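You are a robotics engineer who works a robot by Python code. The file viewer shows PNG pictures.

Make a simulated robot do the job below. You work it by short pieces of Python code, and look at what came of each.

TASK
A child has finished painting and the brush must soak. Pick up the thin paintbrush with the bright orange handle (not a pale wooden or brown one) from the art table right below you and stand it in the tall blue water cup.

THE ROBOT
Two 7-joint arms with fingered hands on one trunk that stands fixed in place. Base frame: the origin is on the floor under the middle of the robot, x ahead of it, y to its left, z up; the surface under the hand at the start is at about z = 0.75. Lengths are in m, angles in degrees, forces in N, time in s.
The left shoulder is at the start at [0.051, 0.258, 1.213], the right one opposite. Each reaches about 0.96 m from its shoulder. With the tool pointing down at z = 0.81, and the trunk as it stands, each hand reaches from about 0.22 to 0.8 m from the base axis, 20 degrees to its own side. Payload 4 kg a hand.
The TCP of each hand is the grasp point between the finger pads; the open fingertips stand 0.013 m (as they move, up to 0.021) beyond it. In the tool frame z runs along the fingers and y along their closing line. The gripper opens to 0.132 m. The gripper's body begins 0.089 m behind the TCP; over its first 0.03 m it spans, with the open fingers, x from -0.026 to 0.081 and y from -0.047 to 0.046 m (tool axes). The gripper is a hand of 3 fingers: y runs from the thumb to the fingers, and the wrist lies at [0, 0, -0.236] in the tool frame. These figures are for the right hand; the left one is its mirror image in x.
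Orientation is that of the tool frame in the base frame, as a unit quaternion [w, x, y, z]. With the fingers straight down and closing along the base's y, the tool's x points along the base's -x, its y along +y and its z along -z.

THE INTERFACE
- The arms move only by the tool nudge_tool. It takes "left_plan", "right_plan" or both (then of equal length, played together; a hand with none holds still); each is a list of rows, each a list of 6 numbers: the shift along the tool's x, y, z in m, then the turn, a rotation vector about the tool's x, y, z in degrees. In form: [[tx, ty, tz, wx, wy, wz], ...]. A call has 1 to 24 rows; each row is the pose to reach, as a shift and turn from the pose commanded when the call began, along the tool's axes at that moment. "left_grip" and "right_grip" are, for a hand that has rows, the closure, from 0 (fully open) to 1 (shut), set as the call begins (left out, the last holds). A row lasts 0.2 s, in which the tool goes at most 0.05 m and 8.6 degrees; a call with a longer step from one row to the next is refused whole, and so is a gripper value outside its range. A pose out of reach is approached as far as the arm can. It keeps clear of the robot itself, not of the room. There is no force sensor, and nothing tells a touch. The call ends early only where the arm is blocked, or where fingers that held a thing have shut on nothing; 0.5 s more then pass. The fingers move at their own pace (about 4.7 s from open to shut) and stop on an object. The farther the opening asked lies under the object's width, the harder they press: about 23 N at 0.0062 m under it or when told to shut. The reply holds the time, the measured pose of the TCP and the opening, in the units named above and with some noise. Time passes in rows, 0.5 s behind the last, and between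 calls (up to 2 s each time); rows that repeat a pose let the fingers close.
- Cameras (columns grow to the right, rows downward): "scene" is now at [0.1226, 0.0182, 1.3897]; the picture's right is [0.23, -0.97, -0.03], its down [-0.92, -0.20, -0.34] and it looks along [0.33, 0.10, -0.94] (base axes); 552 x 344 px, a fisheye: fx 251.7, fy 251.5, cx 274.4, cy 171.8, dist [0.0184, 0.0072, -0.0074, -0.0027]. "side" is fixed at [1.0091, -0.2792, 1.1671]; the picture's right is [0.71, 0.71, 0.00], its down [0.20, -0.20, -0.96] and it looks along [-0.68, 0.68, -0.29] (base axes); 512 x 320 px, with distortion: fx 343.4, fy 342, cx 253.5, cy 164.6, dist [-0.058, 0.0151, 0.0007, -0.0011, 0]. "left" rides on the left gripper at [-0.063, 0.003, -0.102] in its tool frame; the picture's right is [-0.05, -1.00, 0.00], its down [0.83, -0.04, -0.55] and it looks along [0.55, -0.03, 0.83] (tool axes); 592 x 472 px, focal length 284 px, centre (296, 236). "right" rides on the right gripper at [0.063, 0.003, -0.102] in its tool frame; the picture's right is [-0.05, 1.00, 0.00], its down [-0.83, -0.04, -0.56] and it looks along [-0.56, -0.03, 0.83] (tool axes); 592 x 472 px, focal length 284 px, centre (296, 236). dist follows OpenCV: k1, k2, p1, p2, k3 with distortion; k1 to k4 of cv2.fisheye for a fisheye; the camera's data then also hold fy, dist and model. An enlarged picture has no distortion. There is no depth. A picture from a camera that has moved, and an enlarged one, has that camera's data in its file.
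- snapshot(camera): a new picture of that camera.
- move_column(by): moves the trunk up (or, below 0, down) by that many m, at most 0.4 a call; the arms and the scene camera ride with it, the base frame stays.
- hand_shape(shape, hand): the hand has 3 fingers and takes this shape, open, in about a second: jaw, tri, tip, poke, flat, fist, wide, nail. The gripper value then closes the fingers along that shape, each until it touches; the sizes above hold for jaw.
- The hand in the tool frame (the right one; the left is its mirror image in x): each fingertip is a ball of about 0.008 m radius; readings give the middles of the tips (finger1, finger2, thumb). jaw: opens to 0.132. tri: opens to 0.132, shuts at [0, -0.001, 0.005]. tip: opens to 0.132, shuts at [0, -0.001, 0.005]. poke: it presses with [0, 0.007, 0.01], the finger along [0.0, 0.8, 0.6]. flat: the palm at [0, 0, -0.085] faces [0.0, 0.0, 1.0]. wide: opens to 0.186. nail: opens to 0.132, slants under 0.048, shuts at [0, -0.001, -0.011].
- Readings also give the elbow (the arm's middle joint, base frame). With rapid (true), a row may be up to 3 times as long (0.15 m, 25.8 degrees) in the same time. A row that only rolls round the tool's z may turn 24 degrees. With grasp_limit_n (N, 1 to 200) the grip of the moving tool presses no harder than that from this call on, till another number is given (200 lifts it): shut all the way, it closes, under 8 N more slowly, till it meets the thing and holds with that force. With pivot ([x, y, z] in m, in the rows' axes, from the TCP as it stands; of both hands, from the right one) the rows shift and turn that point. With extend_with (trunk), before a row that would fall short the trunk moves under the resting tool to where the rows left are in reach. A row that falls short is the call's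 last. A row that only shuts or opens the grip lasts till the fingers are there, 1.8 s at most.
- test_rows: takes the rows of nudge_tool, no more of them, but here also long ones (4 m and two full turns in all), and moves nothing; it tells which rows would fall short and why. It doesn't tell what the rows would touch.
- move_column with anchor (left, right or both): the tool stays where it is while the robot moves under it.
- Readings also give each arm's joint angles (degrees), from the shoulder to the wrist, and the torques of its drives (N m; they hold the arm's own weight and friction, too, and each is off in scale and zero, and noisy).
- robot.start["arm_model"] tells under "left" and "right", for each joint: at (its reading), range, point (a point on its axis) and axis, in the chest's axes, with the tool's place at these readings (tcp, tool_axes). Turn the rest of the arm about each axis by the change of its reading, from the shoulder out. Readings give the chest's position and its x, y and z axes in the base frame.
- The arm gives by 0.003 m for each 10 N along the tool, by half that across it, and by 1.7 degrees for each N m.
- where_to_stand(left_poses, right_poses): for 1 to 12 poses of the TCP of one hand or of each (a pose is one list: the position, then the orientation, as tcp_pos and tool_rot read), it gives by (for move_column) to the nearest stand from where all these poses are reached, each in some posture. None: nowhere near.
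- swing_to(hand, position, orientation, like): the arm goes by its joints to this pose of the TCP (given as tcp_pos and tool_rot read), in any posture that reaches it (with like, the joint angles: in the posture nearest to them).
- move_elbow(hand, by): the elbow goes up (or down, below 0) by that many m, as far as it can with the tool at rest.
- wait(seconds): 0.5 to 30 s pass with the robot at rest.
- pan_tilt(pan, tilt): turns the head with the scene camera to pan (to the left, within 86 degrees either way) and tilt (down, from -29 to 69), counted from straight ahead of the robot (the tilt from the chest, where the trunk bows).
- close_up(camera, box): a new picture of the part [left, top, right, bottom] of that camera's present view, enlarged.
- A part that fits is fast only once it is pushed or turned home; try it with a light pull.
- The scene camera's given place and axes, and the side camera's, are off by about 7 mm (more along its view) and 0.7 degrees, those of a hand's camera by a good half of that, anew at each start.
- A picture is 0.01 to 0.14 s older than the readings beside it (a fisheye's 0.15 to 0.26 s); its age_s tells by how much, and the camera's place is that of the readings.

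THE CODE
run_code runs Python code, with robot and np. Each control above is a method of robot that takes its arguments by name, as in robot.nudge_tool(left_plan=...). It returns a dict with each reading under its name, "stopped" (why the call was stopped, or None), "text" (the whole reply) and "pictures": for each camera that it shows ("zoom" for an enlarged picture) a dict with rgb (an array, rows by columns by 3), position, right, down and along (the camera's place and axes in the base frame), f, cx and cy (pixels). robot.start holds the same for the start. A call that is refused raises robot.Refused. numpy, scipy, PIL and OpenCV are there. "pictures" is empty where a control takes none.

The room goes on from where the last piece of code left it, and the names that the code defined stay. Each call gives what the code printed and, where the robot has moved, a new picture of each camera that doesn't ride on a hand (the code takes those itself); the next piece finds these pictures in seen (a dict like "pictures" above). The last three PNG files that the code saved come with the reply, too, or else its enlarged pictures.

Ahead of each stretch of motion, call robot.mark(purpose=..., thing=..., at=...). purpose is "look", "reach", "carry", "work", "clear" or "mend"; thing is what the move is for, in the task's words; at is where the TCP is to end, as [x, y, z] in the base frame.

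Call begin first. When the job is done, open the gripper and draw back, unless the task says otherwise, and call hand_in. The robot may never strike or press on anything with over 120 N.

Request:
begin()

```text
The code runs in /workdir/runs/start0.
time: 0.0
left_tcp_pos: [0.38, 0.4233, 1.1351]
left_tool_rot: [-0.002, 0.0, 1.0, -0.002]
left_opening: 0.1316
left_shape: jaw
left_fingertips: [[-0.0125, 0.0742, 0.0055], [0.0115, 0.0738, 0.0053], [0.0, -0.0751, 0.0045]]
left_joint angles: [43.1, 87.8, -10.3, 112.9, -81.3, 114.4, -64.4]
left_joint torques: [10.82, 10.93, 7.89, -1.51, 0.63, -0.07, -0.05]
left_elbow: [0.0869, 0.5984, 1.2183]
right_tcp_pos: [0.5627, 0.0496, 1.079]
right_tool_rot: [-0.001, 0.0, 1.0, -0.001]
right_opening: 0.1319
right_shape: jaw
right_fingertips: [[0.0127, 0.0747, 0.0054], [-0.0119, 0.0743, 0.0048], [-0.0004, -0.0752, 0.0037]]
right_joint angles: [91.1, 7.5, -68.0, 87.8, 82.7, -110.8, -12.3]
right_joint torques: [26.88, -2.33, 9.38, -0.84, -1.06, 0.2, 0.23]
right_elbow: [0.3898, -0.273, 1.1889]
trunk travel left (down, up): [-0.245, 0.217]
chest position: [0.0151, 0.0034, 1.2177]
chest axes: [[0.9922, -0.0003, -0.125], [0.0, 1.0, -0.0021], [0.125, 0.0021, 0.9922]]
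head pan, tilt: [13.2, 63.0]
at 0 s; pictures: scene, side
```

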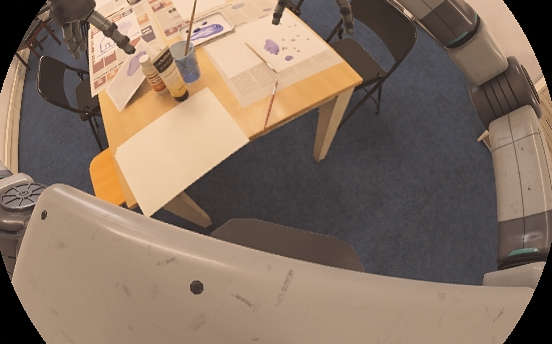

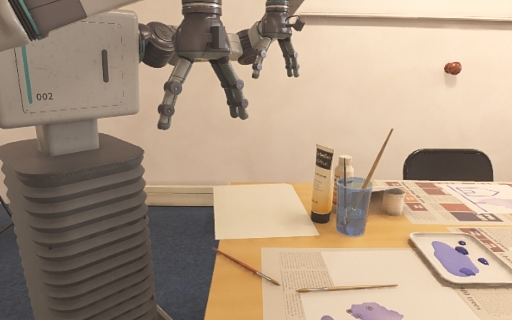

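```python
from PIL import Image
print(robot.start.keys())
print(robot.start['arm_model'])
def save(p,name,scale=1):
    im=Image.fromarray(p['rgb'])
    if scale!=1: im=im.resize((int(im.width*scale),int(im.height*scale)),Image.LANCZOS)
    im.save(name)
def info(p): return {k:v for k,v in p.items() if k!='rgb'}
for c in ['scene','side']: print(info(robot.start['pictures'][c]))
r=robot.snapshot(camera='right'); R0=r['pictures']['right']; print(info(R0)); save(R0,'right0.png',2)
r=robot.snapshot(camera='left'); L0=r['pictures']['left']; print(info(L0)); save(L0,'left0.png',2)
r=robot.close_up(camera='side',box=[190,110,450,320]); S1=r['pictures']['zoom']; print(info(S1),S1['rgb'].shape); save(S1,'side1.png')
```

```text
dict_keys(['stopped', 'text', 'time', 'left_tcp_pos', 'left_tool_rot', 'left_opening', 'left_shape', 'left_fingertips', 'left_joint angles', 'left_joint torques', 'left_elbow', 'right_tcp_pos', 'right_tool_rot', 'right_opening', 'right_shape', 'right_fingertips', 'right_joint angles', 'right_joint torques', 'right_elbow', 'trunk travel left (down, up)', 'chest position', 'chest axes', 'head pan, tilt', 'pictures', 'arm_model'])
{'left': {'at': [43.14, 87.77, -10.33, 112.86, -81.26, 114.36, -64.35], 'range': [[-66.0, 170.0], [-23.0, 147.0], [-147.0, 147.0], [2.0, 144.0], [-164.0, 164.0], [-115.0, 115.0], [-172.0, 172.0]], 'point': [[0.0356, 0.1821, 0.0009], [0.0355, 0.2556, 0.001], [0.0382, 0.3575, -0.0016], [0.071, 0.5948, 0.0093], [0.1728, 0.5766, 0.0763], [0.3379, 0.4177, 0.2022], [0.3449, 0.4179, 0.1477]], 'axis': [[0.0003, -1.0, -0.0021], [0.7272, -0.0012, 0.6864], [-0.0265, -0.9993, 0.0263], [0.5444, -0.0365, -0.838], [-0.7622, 0.3955, -0.5124], [0.4288, 0.9015, 0.058], [-0.1272, -0.0032, 0.9919]], 'slides': [False, False, False, False, False, False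, False], 'tcp': [0.368, 0.4185, -0.0322], 'tool_axes': [[-0.9919, -0.0002, -0.1272], [-0.0006, 1.0, 0.0032], [0.1272, 0.0032, -0.9919]]}, 'right': {'at': [91.06, 7.53, -68.0, 87.76, 82.71, -110.77, -12.28], 'range': [[-66.0, 170.0], [-23.0, 147.0], [-147.0, 147.0], [2.0, 144.0], [-164.0, 164.0], [-115.0, 115.0], [-172.0, 172.0]], 'point': [[0.0357, -0.1872, 0.0001], [0.0357, -0.2607, 0.0], [0.1367, -0.274, 0.0022], [0.3759, -0.2762, 0.0192], [0.425, -0.1727, 0.0647], [0.5265, 0.0445, 0.1689], [0.5336, 0.0447, 0.1144]], 'axis': [[0.0003, -1.0, -0.0021], [0.022, 0.0021, -0.9998], [0.9912, -0.1308, 0.0215], [-0.0694, -0.3734, 0.9251], [0.1516, 0.9126, 0.3797], [0.9692, -0.2126, 0.124], [0.1275, 0.0029, -0.9918]], 'slides': [False, False, False, False, False, False, False], 'tcp': [0.5567, 0.0452, -0.0655], 'tool_axes': [[-0.9918, -0.0001, -0.1275], [-0.0005, 1.0, 0.0029], [0.1275, 0.0029, -0.9918]]}}
{'position': array([0.1226, 0.0182, 1.3897]), 'right': array([ 0.2271, -0.9735, -0.0266]), 'down': array([-0.9176, -0.2048, -0.3408]), 'along': array([ 0.3263,  0.1018, -0.9398]), 'f': 251.7, 'cx': 274.4, 'cy': 171.8, 'fy': 251.5, 'dist': array([ 0.0184,  0.0072, -0.0074, -0.0027]), 'model': 'fisheye', 'age_s': 0.229}
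{'position': array([ 1.0091, -0.2792,  1.1671]), 'right': array([0.708 , 0.7062, 0.    ]), 'down': array([ 0.2035, -0.204 , -0.9576]), 'along': array([-0.6762,  0.678 , -0.2882]), 'f': 343.4, 'cx': 253.5, 'cy': 164.6, 'fy': 342.0, 'dist': array([-0.058 ,  0.0151,  0.0007, -0.0011,  0.    ]), 'model': 'radial', 'age_s': 0.018}
{'position': array([0.4996, 0.0545, 1.1817]), 'right': array([ 0.0511,  0.9987, -0.0017]), 'down': array([ 0.8311, -0.0416,  0.5546]), 'along': array([ 0.5538, -0.0297, -0.8321]), 'f': 283.7, 'cx': 296.0, 'cy': 236.0, 'age_s': 0.049}
{'position': array([0.4427, 0.4255, 1.2383]), 'right': array([ 0.0511, -0.9987,  0.0012]), 'down': array([-0.8296, -0.0418,  0.5568]), 'along': array([-0.556 , -0.0294, -0.8307]), 'f': 283.7, 'cx': 296.0, 'cy': 236.0, 'age_s': 0.021}
{'position': array([ 1.0091, -0.2792,  1.1671]), 'right': array([0.708 , 0.7062, 0.    ]), 'down': array([ 0.2035, -0.204 , -0.9576]), 'along': array([-0.6762,  0.678 , -0.2882]), 'f': 507.5, 'cx': 153.7, 'cy': 82.7, 'age_s': 0.018} (320, 512, 3)
at 0 s; pictures: right0.png, left0.png, side1.png
```

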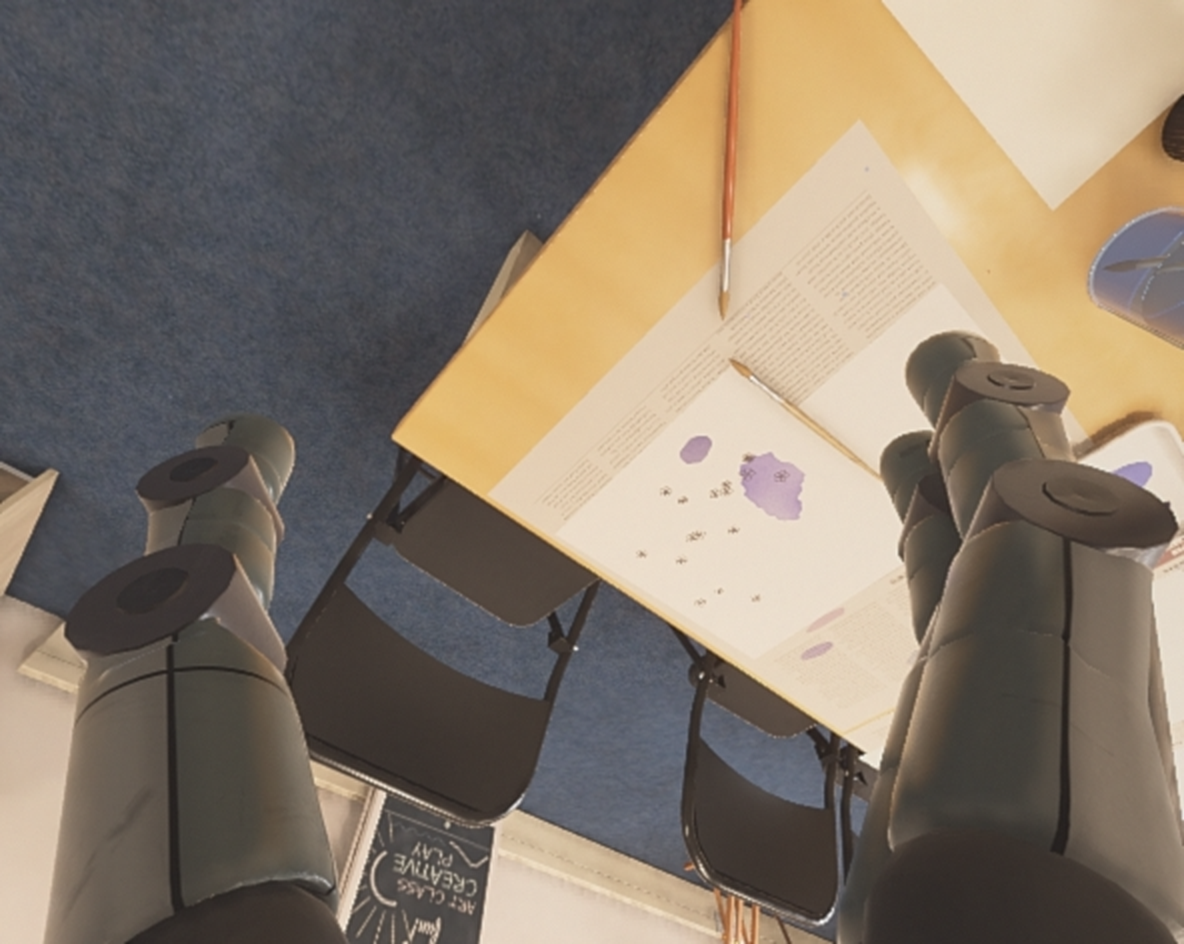

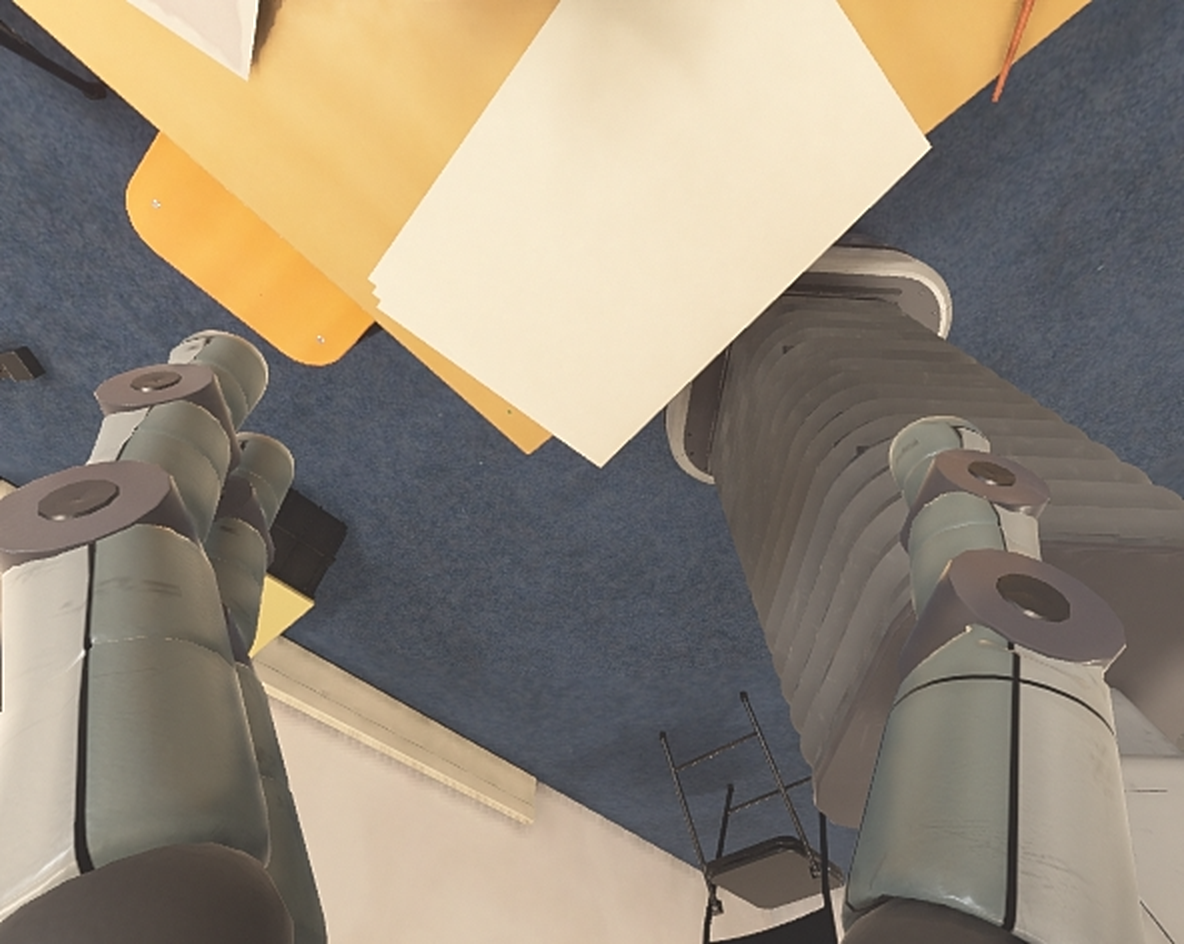

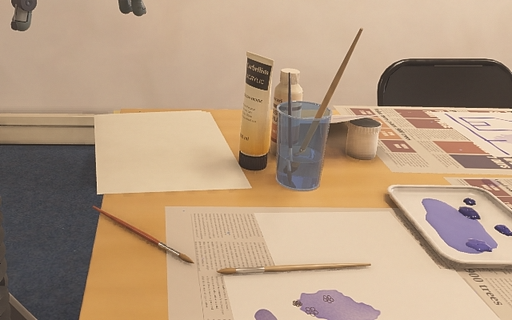

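```python
def cu(cam,box,name,scale=2):
    r=robot.close_up(camera=cam,box=box); p=r['pictures']['zoom']; print(name,info(p),p['rgb'].shape); save(p,name,scale); return p
S2=cu('side',[200,230,296,290],'s2.png')
S3=cu('side',[270,120,462,240],'s3.png')
C2=cu('scene',[150,0,300,140],'c2.png')
```

```text
s2.png {'position': array([ 1.0091, -0.2792,  1.1671]), 'right': array([0.708 , 0.7062, 0.    ]), 'down': array([ 0.2035, -0.204 , -0.9576]), 'along': array([-0.6762,  0.678 , -0.2882]), 'f': 1796.7, 'cx': 284.5, 'cy': -344.2, 'age_s': 0.018} (320, 512, 3)
s3.png {'position': array([ 1.0091, -0.2792,  1.1671]), 'right': array([0.708 , 0.7062, 0.    ]), 'down': array([ 0.2035, -0.204 , -0.9576]), 'along': array([-0.6762,  0.678 , -0.2882]), 'f': 891.4, 'cx': -42.8, 'cy': 119.0, 'age_s': 0.018} (320, 512, 3)
c2.png {'position': array([0.1226, 0.0182, 1.3897]), 'right': array([ 0.2271, -0.9735, -0.0266]), 'down': array([-0.9176, -0.2048, -0.3408]), 'along': array([ 0.3263,  0.1018, -0.9398]), 'f': 722.7, 'cx': 465.1, 'cy': 643.4, 'age_s': 0.229} (552, 552, 3)
at 0 s; pictures: s2.png, s3.png, c2.png
```

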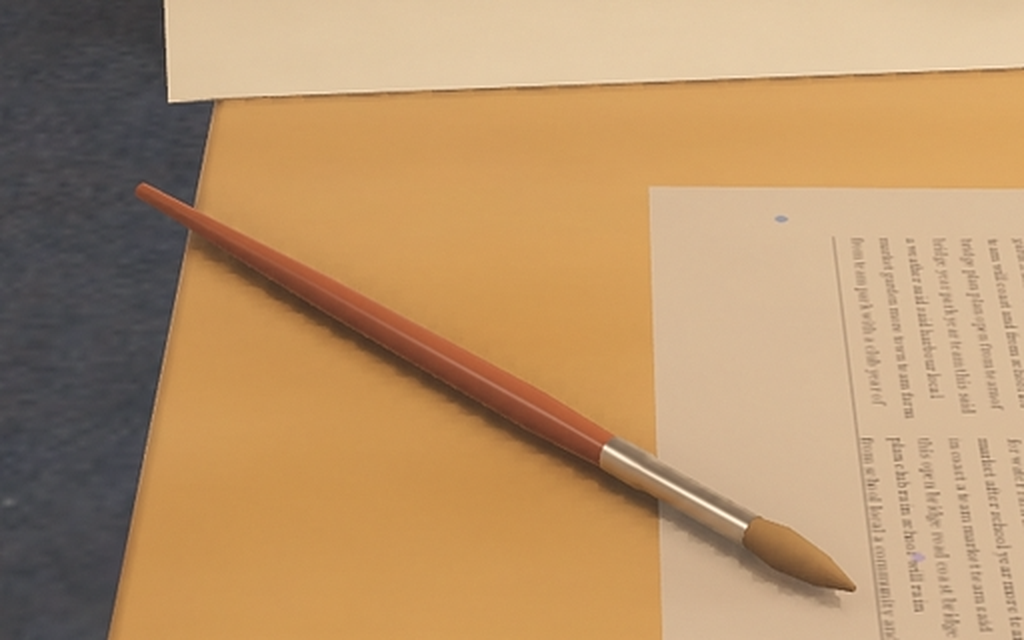

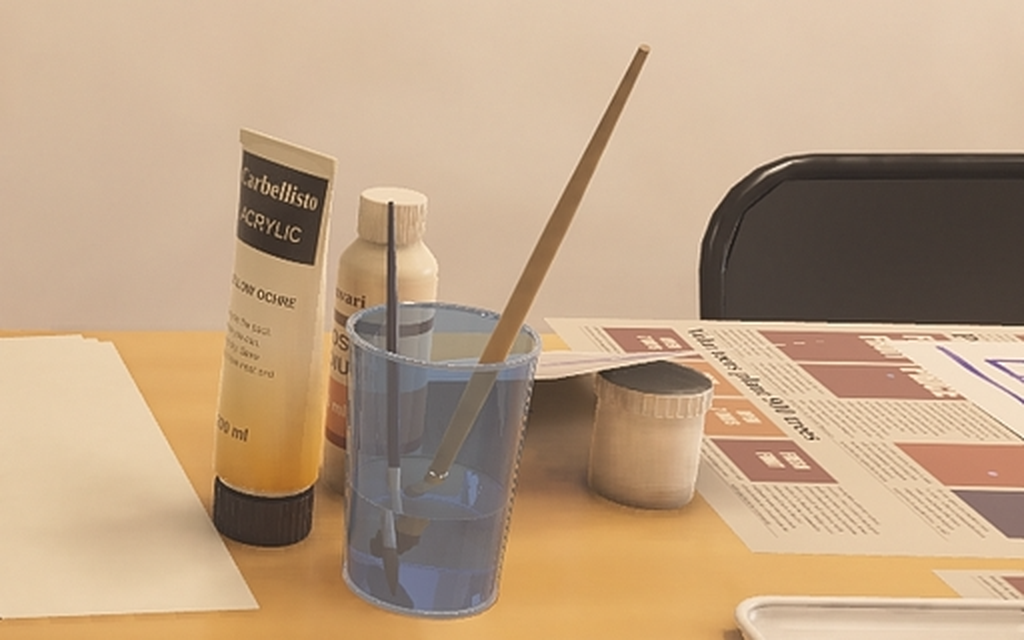

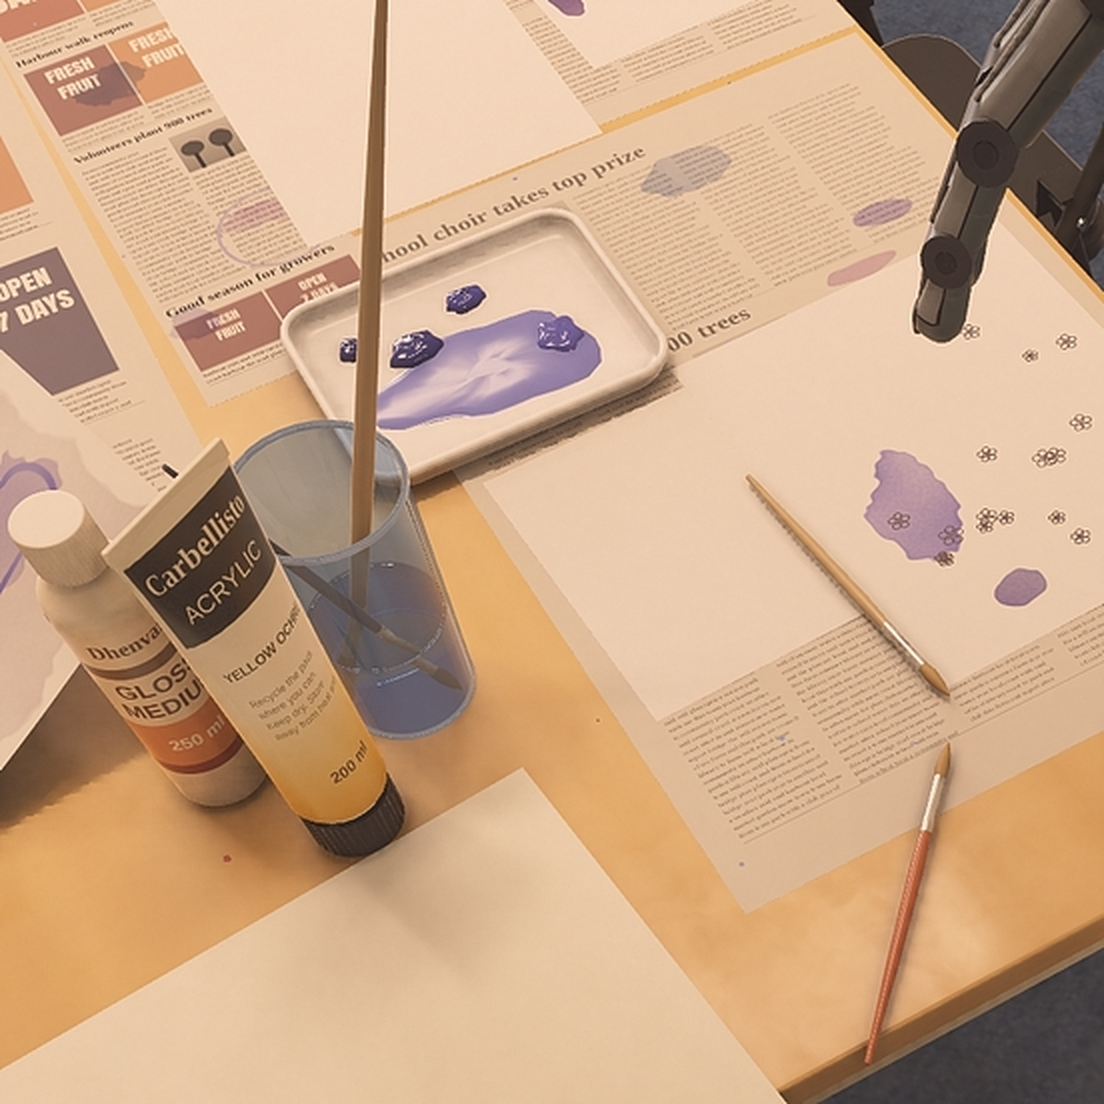

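```python
R1=cu('right',[300,0,500,170],'r1.png')
R2=cu('right',[440,0,592,200],'r2.png')
L1=cu('left',[440,0,560,96],'l1.png')
def ray(p,u,v,s=2):
    # pixel coordinates in s-times scaled picture
    u=(u+0.5)/s-0.5; v=(v+0.5)/s-0.5
    d=np.array(p['along'])+np.array(p['right'])*(u-p['cx'])/p['f']+np.array(p['down'])*(v-p['cy'])/p.get('fy',p['f'])
    return np.array(p['position']),d/np.linalg.norm(d)
def onz(p,u,v,z,s=2):
    o,d=ray(p,u,v,s); return o+d*(z-o[2])/d[2]
def tri(*rays):
    A=np.zeros((3,3));b=np.zeros(3)
    for o,d in rays:
        M=np.eye(3)-np.outer(d,d);A+=M;b+=M@o
    x=np.linalg.solve(A,b)
    return x,[round(float(np.linalg.norm(np.cross(x-o,d))),4) for o,d in rays]
def proj(p,X,s=2):
    d=np.array(X)-p['position']; z=d@p['along']
    u=p['cx']+p['f']*(d@p['right'])/z; v=p['cy']+p.get('fy',p['f'])*(d@p['down'])/z
    return np.array([(u+.5)*s-.5,(v+.5)*s-.5])
np.set_printoptions(precision=4,suppress=True)
print('tip',tri(ray(S2,856,589),ray(C2,948,741),ray(R0,723,319)))
print('end',tri(ray(S2,138,188),ray(C2,868,1063),ray(L0,995,101)))
print('ferrule',tri(ray(S2,607,452),ray(C2,927,830),ray(R0,727,239)))
print('newscorner',tri(ray(S2,649,186),ray(C2,748,914),ray(R0,860,120)))
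print('papercorner',tri(ray(S3,259,608),ray(C2,523,767),ray(R0,1053,209)))
```

```text
r1.png {'position': array([0.4996, 0.0545, 1.1817]), 'right': array([ 0.0511,  0.9987, -0.0017]), 'down': array([ 0.8311, -0.0416,  0.5546]), 'along': array([ 0.5538, -0.0297, -0.8321]), 'f': 787.8, 'cx': 7.2, 'cy': 655.2, 'age_s': 0.049} (472, 592, 3)
r2.png {'position': array([0.4996, 0.0545, 1.1817]), 'right': array([ 0.0511,  0.9987, -0.0017]), 'down': array([ 0.8311, -0.0416,  0.5546]), 'along': array([ 0.5538, -0.0297, -0.8321]), 'f': 669.6, 'cx': -106.6, 'cy': 557.0, 'age_s': 0.049} (472, 592, 3)
l1.png {'position': array([0.4427, 0.4255, 1.2383]), 'right': array([ 0.0511, -0.9987,  0.0012]), 'down': array([-0.8296, -0.0418,  0.5568]), 'along': array([-0.556 , -0.0294, -0.8307]), 'f': 1395.1, 'cx': -707.0, 'cy': 1160.3, 'age_s': 0.021} (472, 592, 3)
tip (array([0.6501, 0.1492, 0.7561]), [0.004, 0.0003, 0.004])
end (array([0.4516, 0.1435, 0.7597]), [0.0025, 0.0023, 0.0023])
ferrule (array([0.5907, 0.1466, 0.7578]), [0.003, 0.0001, 0.0029])
newscorner (array([0.5238, 0.2271, 0.7536]), [0.0039, 0.0007, 0.0032])
papercorner (array([0.5859, 0.3717, 0.754 ]), [0.0036, 0.0017, 0.0048])
at 0 s; pictures: r1.png, r2.png, l1.png
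```

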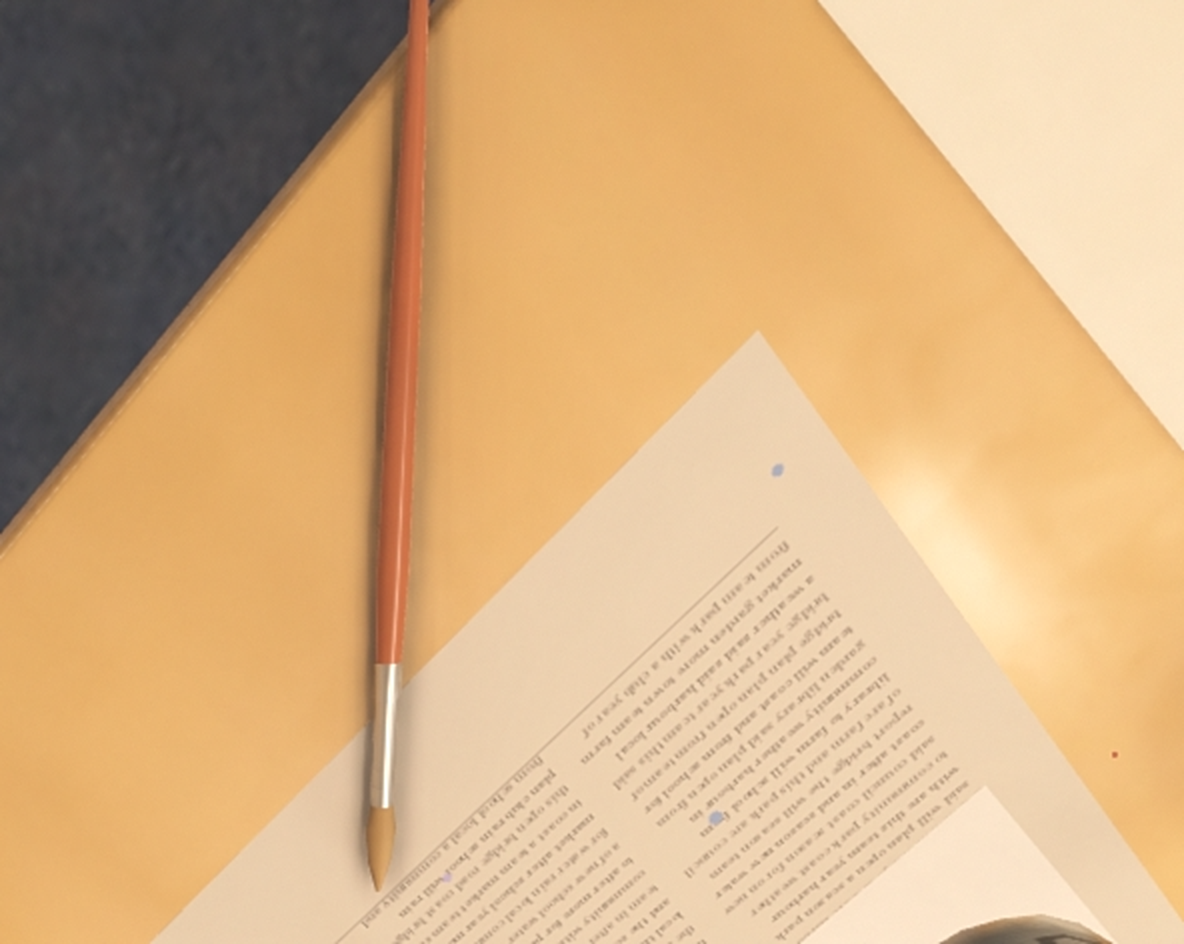

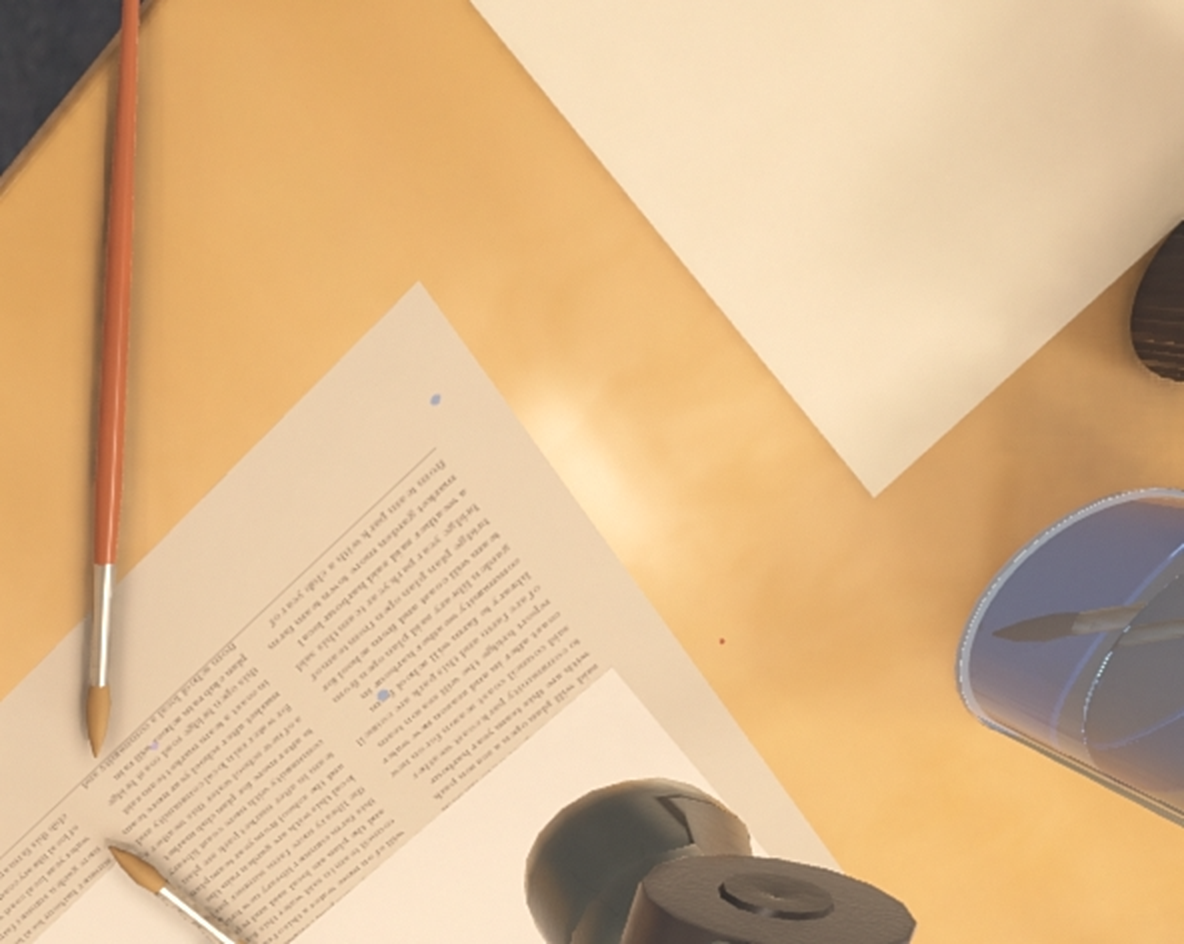

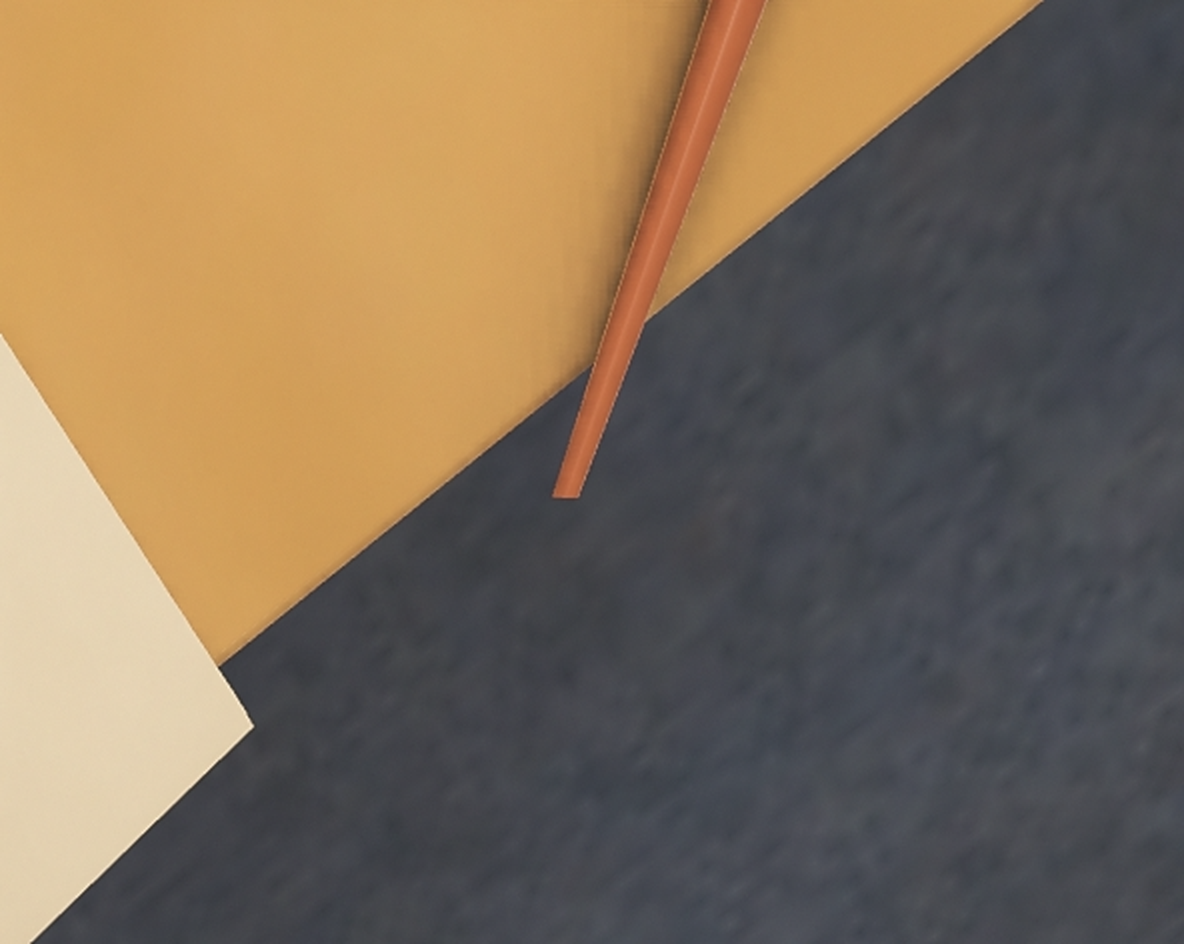

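```python
S4=cu('side',[290,165,420,245],'s4.png')
C3=cu('scene',[160,30,220,92],'c3.png')
C4=cu('scene',[90,0,270,130],'c4.png')
```

```text
s4.png {'position': array([ 1.0091, -0.2792,  1.1671]), 'right': array([0.708 , 0.7062, 0.    ]), 'down': array([ 0.2035, -0.204 , -0.9576]), 'along': array([-0.6762,  0.678 , -0.2882]), 'f': 1323.0, 'cx': -140.8, 'cy': 1.2, 'age_s': 0.018} (320, 512, 3)
c3.png {'position': array([0.1226, 0.0182, 1.3897]), 'right': array([ 0.2271, -0.9735, -0.0266]), 'down': array([-0.9176, -0.2048, -0.3408]), 'along': array([ 0.3263,  0.1018, -0.9398]), 'f': 1596.9, 'cx': 893.5, 'cy': 1083.5, 'age_s': 0.229} (552, 552, 3)
c4.png {'position': array([0.1226, 0.0182, 1.3897]), 'right': array([ 0.2271, -0.9735, -0.0266]), 'down': array([-0.9176, -0.2048, -0.3408]), 'along': array([ 0.3263,  0.1018, -0.9398]), 'f': 507.6, 'cx': 560.9, 'cy': 580.0, 'age_s': 0.229} (552, 552, 3)
at 0 s; pictures: s4.png, c3.png, c4.png
```

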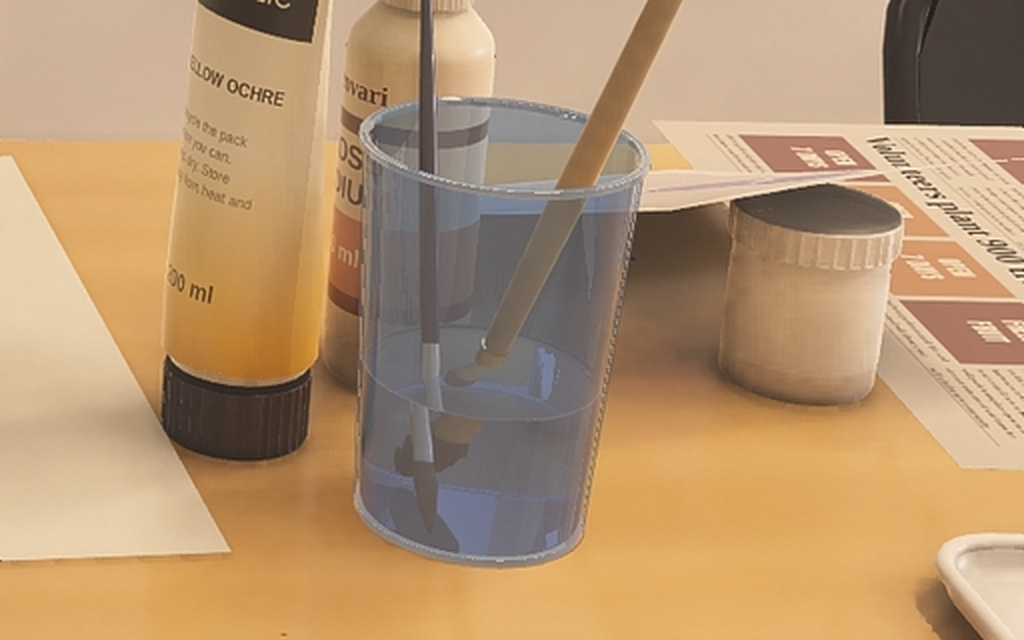

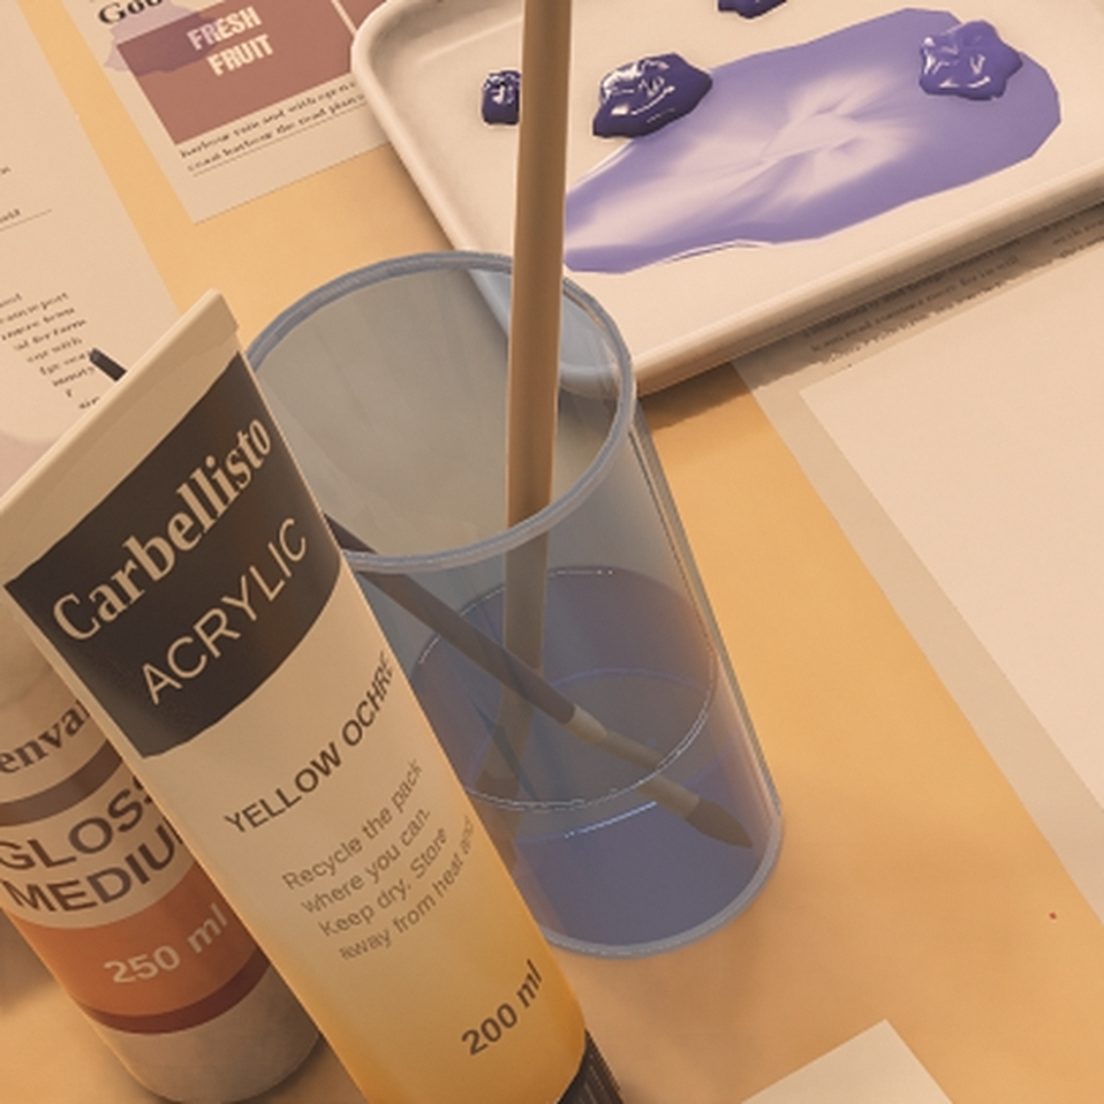

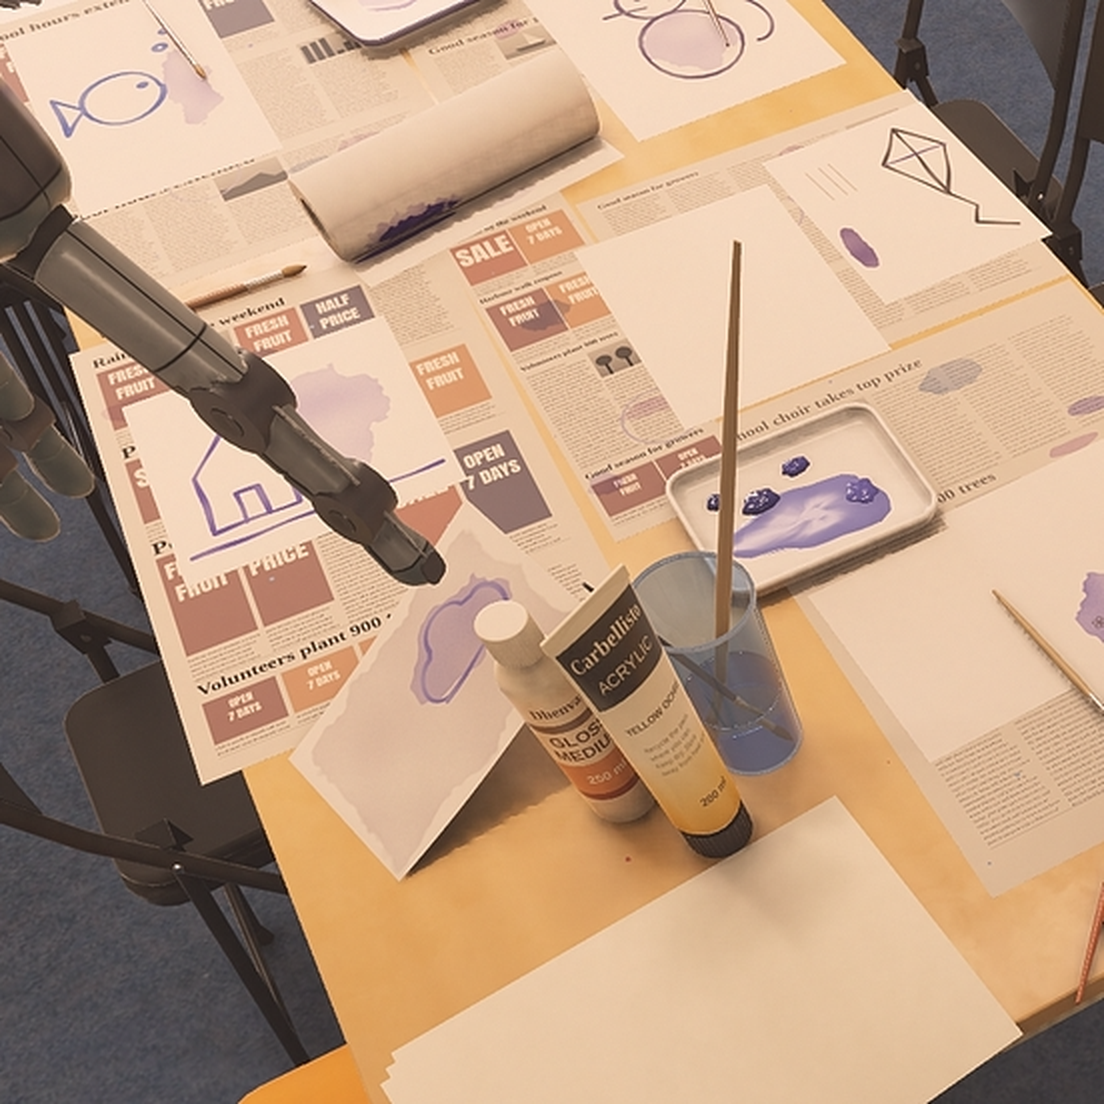

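```python
from scipy.spatial.transform import Rotation as Rot, Slerp
from scipy.optimize import least_squares
pts={
'tip':[('side',S2,856,589),('scene',C2,948,741),('right',R1,378,891)],
'end':[('side',S2,140,189),('scene',C2,868,1063),('left',L1,566,497)],
'ferrule':[('side',S2,607,452),('scene',C2,927,830),('right',R1,389,663)],
'newsc':[('side',S2,649,186),('scene',C2,748,914),('right',R1,758,330)],
'bluedot':[('side',S2,781,218),('scene',C2,741,864),('right',R1,777,470)],
'paperc':[('side',S4,231,552),('scene',C3,886,1020),('right',R2,874,497)],
'reddot':[('side',S4,283,634),('scene',C3,1053,916),('right',R2,722,641)],
'paperc2':[('side',S2,169,103),('scene',C4,1022,1035),('left',L1,254,726)],
'brownend':[('side',S3,644,48),('scene',C4,737,242)],
'darkend':[('side',S3,391,203),('scene',C3,94,353)],
'darktip':[('side',S4,430,535),('scene',C3,753,848),('right',R2,992,634)],
'tubeR':[('side',S3,338,157),('scene',C3,216,289)],
'tubeL':[('side',S3,240,128),('scene',C2,102,552)],
'bottle':[('side',S3,393,195),('scene',C2,45,520)],
'paletip':[('side',S1,217.5*2,271*2),('scene',C2,950,697),('right',R2,107,844)],
'paperc3':[('scene',C4,392,1053),('left',L0,368,279)],
'leanc':[('scene',C4,401,880),('left',L0,248,79)],
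}
cams=['side','scene','right','left']
def corr(p,c):
    q=dict(p); Rr=Rot.from_rotvec(c[3:]).as_matrix()
    q['position']=p['position']+c[:3]
    for k in ['right','down','along']: q[k]=Rr@p[k]
    return q
names=list(pts)
X0=np.array([tri(*[ray(p,u,v) for c,p,u,v in pts[n]])[0] for n in names])
def res(x):
    C=x[:24].reshape(4,6);X=x[24:].reshape(-1,3);r=[]
    for i,c in enumerate(cams):
        k=1 if i<2 else .55
        r+=list(C[i,:3]/(0.005*k))+list(C[i,3:]/(np.radians(.45)*k))
    for n,Xi in zip(names,X):
        for c,p,u,v in pts[n]:
            r+=list((proj(corr(p,C[cams.index(c)]),Xi)-[u,v])/1.5)
    z=[X[names.index(n)][2] for n in ['newsc','bluedot','reddot']]
    r+=[(z[0]-z[1])/.0005,(z[0]-z[2])/.0005]
    r+=[(X[names.index(n)][2]-z[0]-.001)/.001 for n in ['paperc','paperc2','paperc3']]
    return np.array(r)
s=least_squares(res,np.r_[np.zeros(24),X0.ravel()])
CC=dict(zip(cams,s.x[:24].reshape(4,6)));P=dict(zip(names,s.x[24:].reshape(-1,3)))
print(s.cost)
for c in cams: print(c,CC[c][:3],np.degrees(CC[c][3:]))
cov=np.linalg.inv(s.jac.T@s.jac); sd=np.sqrt(np.diag(cov))[24:].reshape(-1,3)
for n,d in zip(names,sd): print(n,P[n],d)
rim=[('side',S4,u,v) for u,v in [(360,135),(380,112),(470,97),(560,104),(630,132),(651,160),(630,183),(540,199),(450,190),(385,166)]]+[('scene',C3,u,v) for u,v in [(246,352),(330,282),(450,250),(590,295),(636,385),(600,480),(500,549),(400,570),(345,567)]]
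def fitc(obs,x0):
    def f(x): return [np.linalg.norm(onz(corr(p,CC[c]),u,v,x[2])[:2]-x[:2])-x[3] for c,p,u,v in obs]
    s=least_squares(f,x0); return s.x,np.abs(s.fun).max()
print('rim',fitc(rim,[.6,.44,.87,.04]))
bot=[('side',S4,u,v) for u,v in [(355,510),(400,547),(490,567),(560,558),(583,535)]]+[('scene',C3,u,v) for u,v in [(550,950),(620,960),(700,940),(770,875),(783,825)]]+[('right',R2,u,v) for u,v in [(955,670),(985,590),(1060,520),(1150,488)]]
print('bot',fitc(bot,[.6,.44,.755,.035]))
# brush widths
for v,(a,b) in {20:(408,428),150:(398,426),300:(389,422),450:(382,415),600:(377,407)}.items():
    A=onz(corr(R1,CC['right']),a,v,.757);B=onz(corr(R1,CC['right']),b,v,.757);print((A+B)/2,np.linalg.norm(A-B))
```

```text
18.315406581471
side [-0.0017 -0.0008 -0.004 ] [0.171  0.0788 0.3441]
scene [ 0.0014 -0.0022  0.0042] [-0.318   0.064   0.4152]
right [0.0005 0.0007 0.0012] [ 0.0111 -0.1179 -0.1338]
left [-0.0004  0.0002 -0.0013] [-0.0027 -0.0066 -0.1121]
tip [0.6504 0.1468 0.7587] [0.0023 0.0021 0.0034]
end [0.4508 0.1411 0.759 ] [0.0022 0.0021 0.0035]
ferrule [0.5905 0.1442 0.7596] [0.0022 0.0021 0.0034]
newsc [0.5233 0.2247 0.7554] [0.0022 0.0022 0.0036]
bluedot [0.5525 0.2354 0.7555] [0.0022 0.0022 0.0036]
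paperc [0.5849 0.3687 0.7562] [0.0023 0.0027 0.0036]
reddot [0.6246 0.3386 0.7554] [0.0024 0.0026 0.0036]
paperc2 [0.4204 0.1731 0.7555] [0.0022 0.0022 0.0035]
brownend [0.7261 0.3896 1.0396] [0.0026 0.0029 0.0024]
darkend [0.5753 0.4763 0.9325] [0.0024 0.0032 0.0029]
darktip [0.6259 0.4179 0.7589] [0.0024 0.003  0.0037]
tubeR [0.5687 0.4335 0.9598] [0.0023 0.0029 0.0027]
tubeL [0.4999 0.4539 0.9607] [0.0023 0.0031 0.0028]
bottle [0.5465 0.5272 0.9206] [0.0024 0.0035 0.0031]
paletip [0.6804 0.153  0.7585] [0.0024 0.0022 0.0035]
paperc3 [0.3052 0.6044 0.7565] [0.0028 0.0039 0.0037]
leanc [0.4382 0.6638 0.7587] [0.0026 0.005  0.0054]
rim (array([0.624 , 0.4483, 0.8832, 0.0458]), np.float64(0.003762431336515701))
bot (array([0.6234, 0.4485, 0.7547, 0.0362]), np.float64(0.0012139297217333561))
[0.4634 0.1414 0.757 ] 0.00419935823787522
[0.4855 0.142  0.757 ] 0.006096498962329455
[0.5131 0.1429 0.757 ] 0.0075053867811080794
[0.5432 0.1438 0.757 ] 0.00785549545708709
[0.5764 0.1449 0.757 ] 0.007490781083189305
at 0 s; pictures: none, as the robot has not moved
```

```python
def q2R(q): return Rot.from_quat([q[1],q[2],q[3],q[0]])
def R2q(R):
    q=R.as_quat(); return [float(q[3]),float(q[0]),float(q[1]),float(q[2])]
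def frame(x,z):
    z=np.array(z,float);z/=np.linalg.norm(z);x=np.array(x,float);x-=z*(x@z);x/=np.linalg.norm(x)
    return Rot.from_matrix(np.c_[x,np.cross(z,x),z])
def horiz(h,p=0,up=1):
    h=np.radians(h);p=np.radians(p)
    return frame([0,0,up],[np.cos(h)*np.cos(p),np.sin(h)*np.cos(p),-np.sin(p)])
bd=P['tip']-P['end'];bd[2]=0;bd/=np.linalg.norm(bd)
Rg=frame(-bd,[0,0,-1])
g=[0.495,0.1423,0.765]+R2q(Rg)
print(robot.where_to_stand(right_poses=[g])['text'])
for h in [50,60,70,80,90]:
  for p in [0,15,30]:
    ps=[[0.634,0.465,z]+R2q(horiz(h,p)) for z in (1.07,0.92)]
    print(h,p,'R',robot.where_to_stand(right_poses=[g]+ps)['text'])
for h in [60,75,90]:
    ps=[[0.634,0.465,z]+R2q(horiz(h,0,-1)) for z in (1.07,0.92)]
    print(h,'L',robot.where_to_stand(left_poses=ps)['text'])
```

```text
by: -0.1
50 0 R by: None
50 15 R by: None
50 30 R by: None
60 0 R by: None
60 15 R by: None
60 30 R by: None
70 0 R by: -0.2
70 15 R by: None
70 30 R by: None
80 0 R by: -0.2
80 15 R by: None
80 30 R by: None
90 0 R by: None
90 15 R by: None
90 30 R by: None
60 L by: 0.0
75 L by: -0.1
90 L by: -0.1
at 0 s; pictures: scene, side
```

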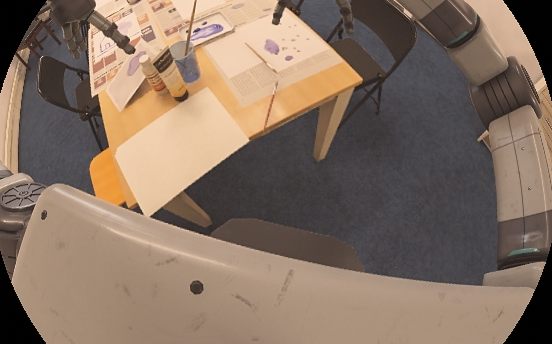

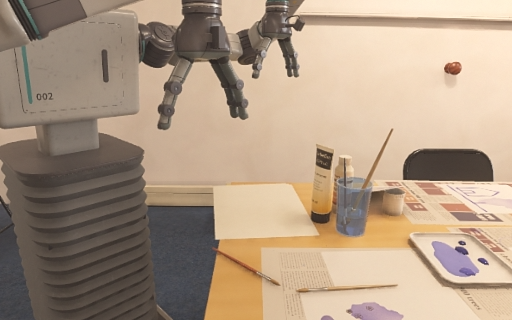

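```python
AM=robot.start['arm_model']
def fk(hand,q,st,allpts=False):
    m=AM[hand];R=np.eye(3);t=np.zeros(3);pp=[]
    for i in range(7):
        p=np.array(m['point'][i]);a=np.array(m['axis'][i]);a=a/np.linalg.norm(a)
        pp.append(R@p+t)
        Ri=Rot.from_rotvec(a*np.radians(q[i]-m['at'][i])).as_matrix()
        t=R@(p-Ri@p)+t;R=R@Ri
    Cx=np.array(st['chest axes']).T;c=np.array(st['chest position'])
    pos=Cx@(R@np.array(m['tcp'])+t)+c; Rt=Cx@R@np.array(m['tool_axes']).T
    if allpts: return pos,Rot.from_matrix(Rt),[Cx@p+c for p in pp]
    return pos,Rot.from_matrix(Rt)
st=robot.start
for h in ['left','right']:
    p,R,pp=fk(h,st[h+'_joint angles'],st,True);print(p,R2q(R),np.array(pp))
def rows_to(p0,R0_,poses):
    return [list(map(float,np.r_[R0_.inv().apply(np.array(p)-p0),np.degrees((R0_.inv()*R).as_rotvec())])) for p,R in poses]
pr,Rr=np.array(st['right_tcp_pos']),q2R(st['right_tool_rot'])
pl,Rl=np.array(st['left_tcp_pos']),q2R(st['left_tool_rot'])
print(robot.test_rows(right_plan=rows_to(pr,Rr,[([.495,.142,.85],Rg),([.495,.142,.755],Rg),([.495,.142,.85],Rg)]))['text'])
print(robot.test_rows(right_plan=rows_to(pr,Rr,[([.495,.142,.85],Rg),([.55,.25,1.05],horiz(75)),([.6,.35,1.07],horiz(75)),([.634,.465,1.07],horiz(75)),([.634,.465,.92],horiz(75))]))['text'])
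```

```text
[0.376  0.4219 1.1388] [0.0008584983091730582, 0.0003521537692904904, 0.999998655064637, 0.0013523451086252993] [[0.0505 0.1855 1.2138]
 [0.0504 0.259  1.2137]
 [0.0528 0.3609 1.2106]
 [0.0866 0.5982 1.2169]
 [0.196  0.58   1.2707]
 [0.3755 0.4212 1.3751]
 [0.3756 0.4214 1.3202]]
[0.559  0.0485 1.0835] [0.001767902396326353, -0.0007782353783769836, 0.9999981190851285, 0.00017520564502040146] [[ 0.0505 -0.1838  1.2137]
 [ 0.0505 -0.2573  1.2138]
 [ 0.151  -0.2706  1.2034]
 [ 0.3905 -0.2727  1.1906]
 [ 0.4447 -0.1691  1.2294]
 [ 0.5581  0.0485  1.3198]
 [ 0.5584  0.0485  1.2648]]
every row is in reach
right fingertips at the last pose, as now bent (base frame): [[0.48, 0.215, 0.847], [0.504, 0.216, 0.847], [0.497, 0.066, 0.848]]
right hand would fall short: row 4, 5 (row 4: joint 2 at its end (1 is at the shoulder); short by 0.029 m and 0.0 degrees; the last pose is in reach with the trunk moved by -0.2 m; with extend_with the robot looks for a place from which the rows are in reach)
right fingertips at the last pose, as now bent (base frame): [[0.706, 0.45, 0.935], [0.706, 0.45, 0.911], [0.562, 0.487, 0.923]]
at 0 s; pictures: scene, side
```

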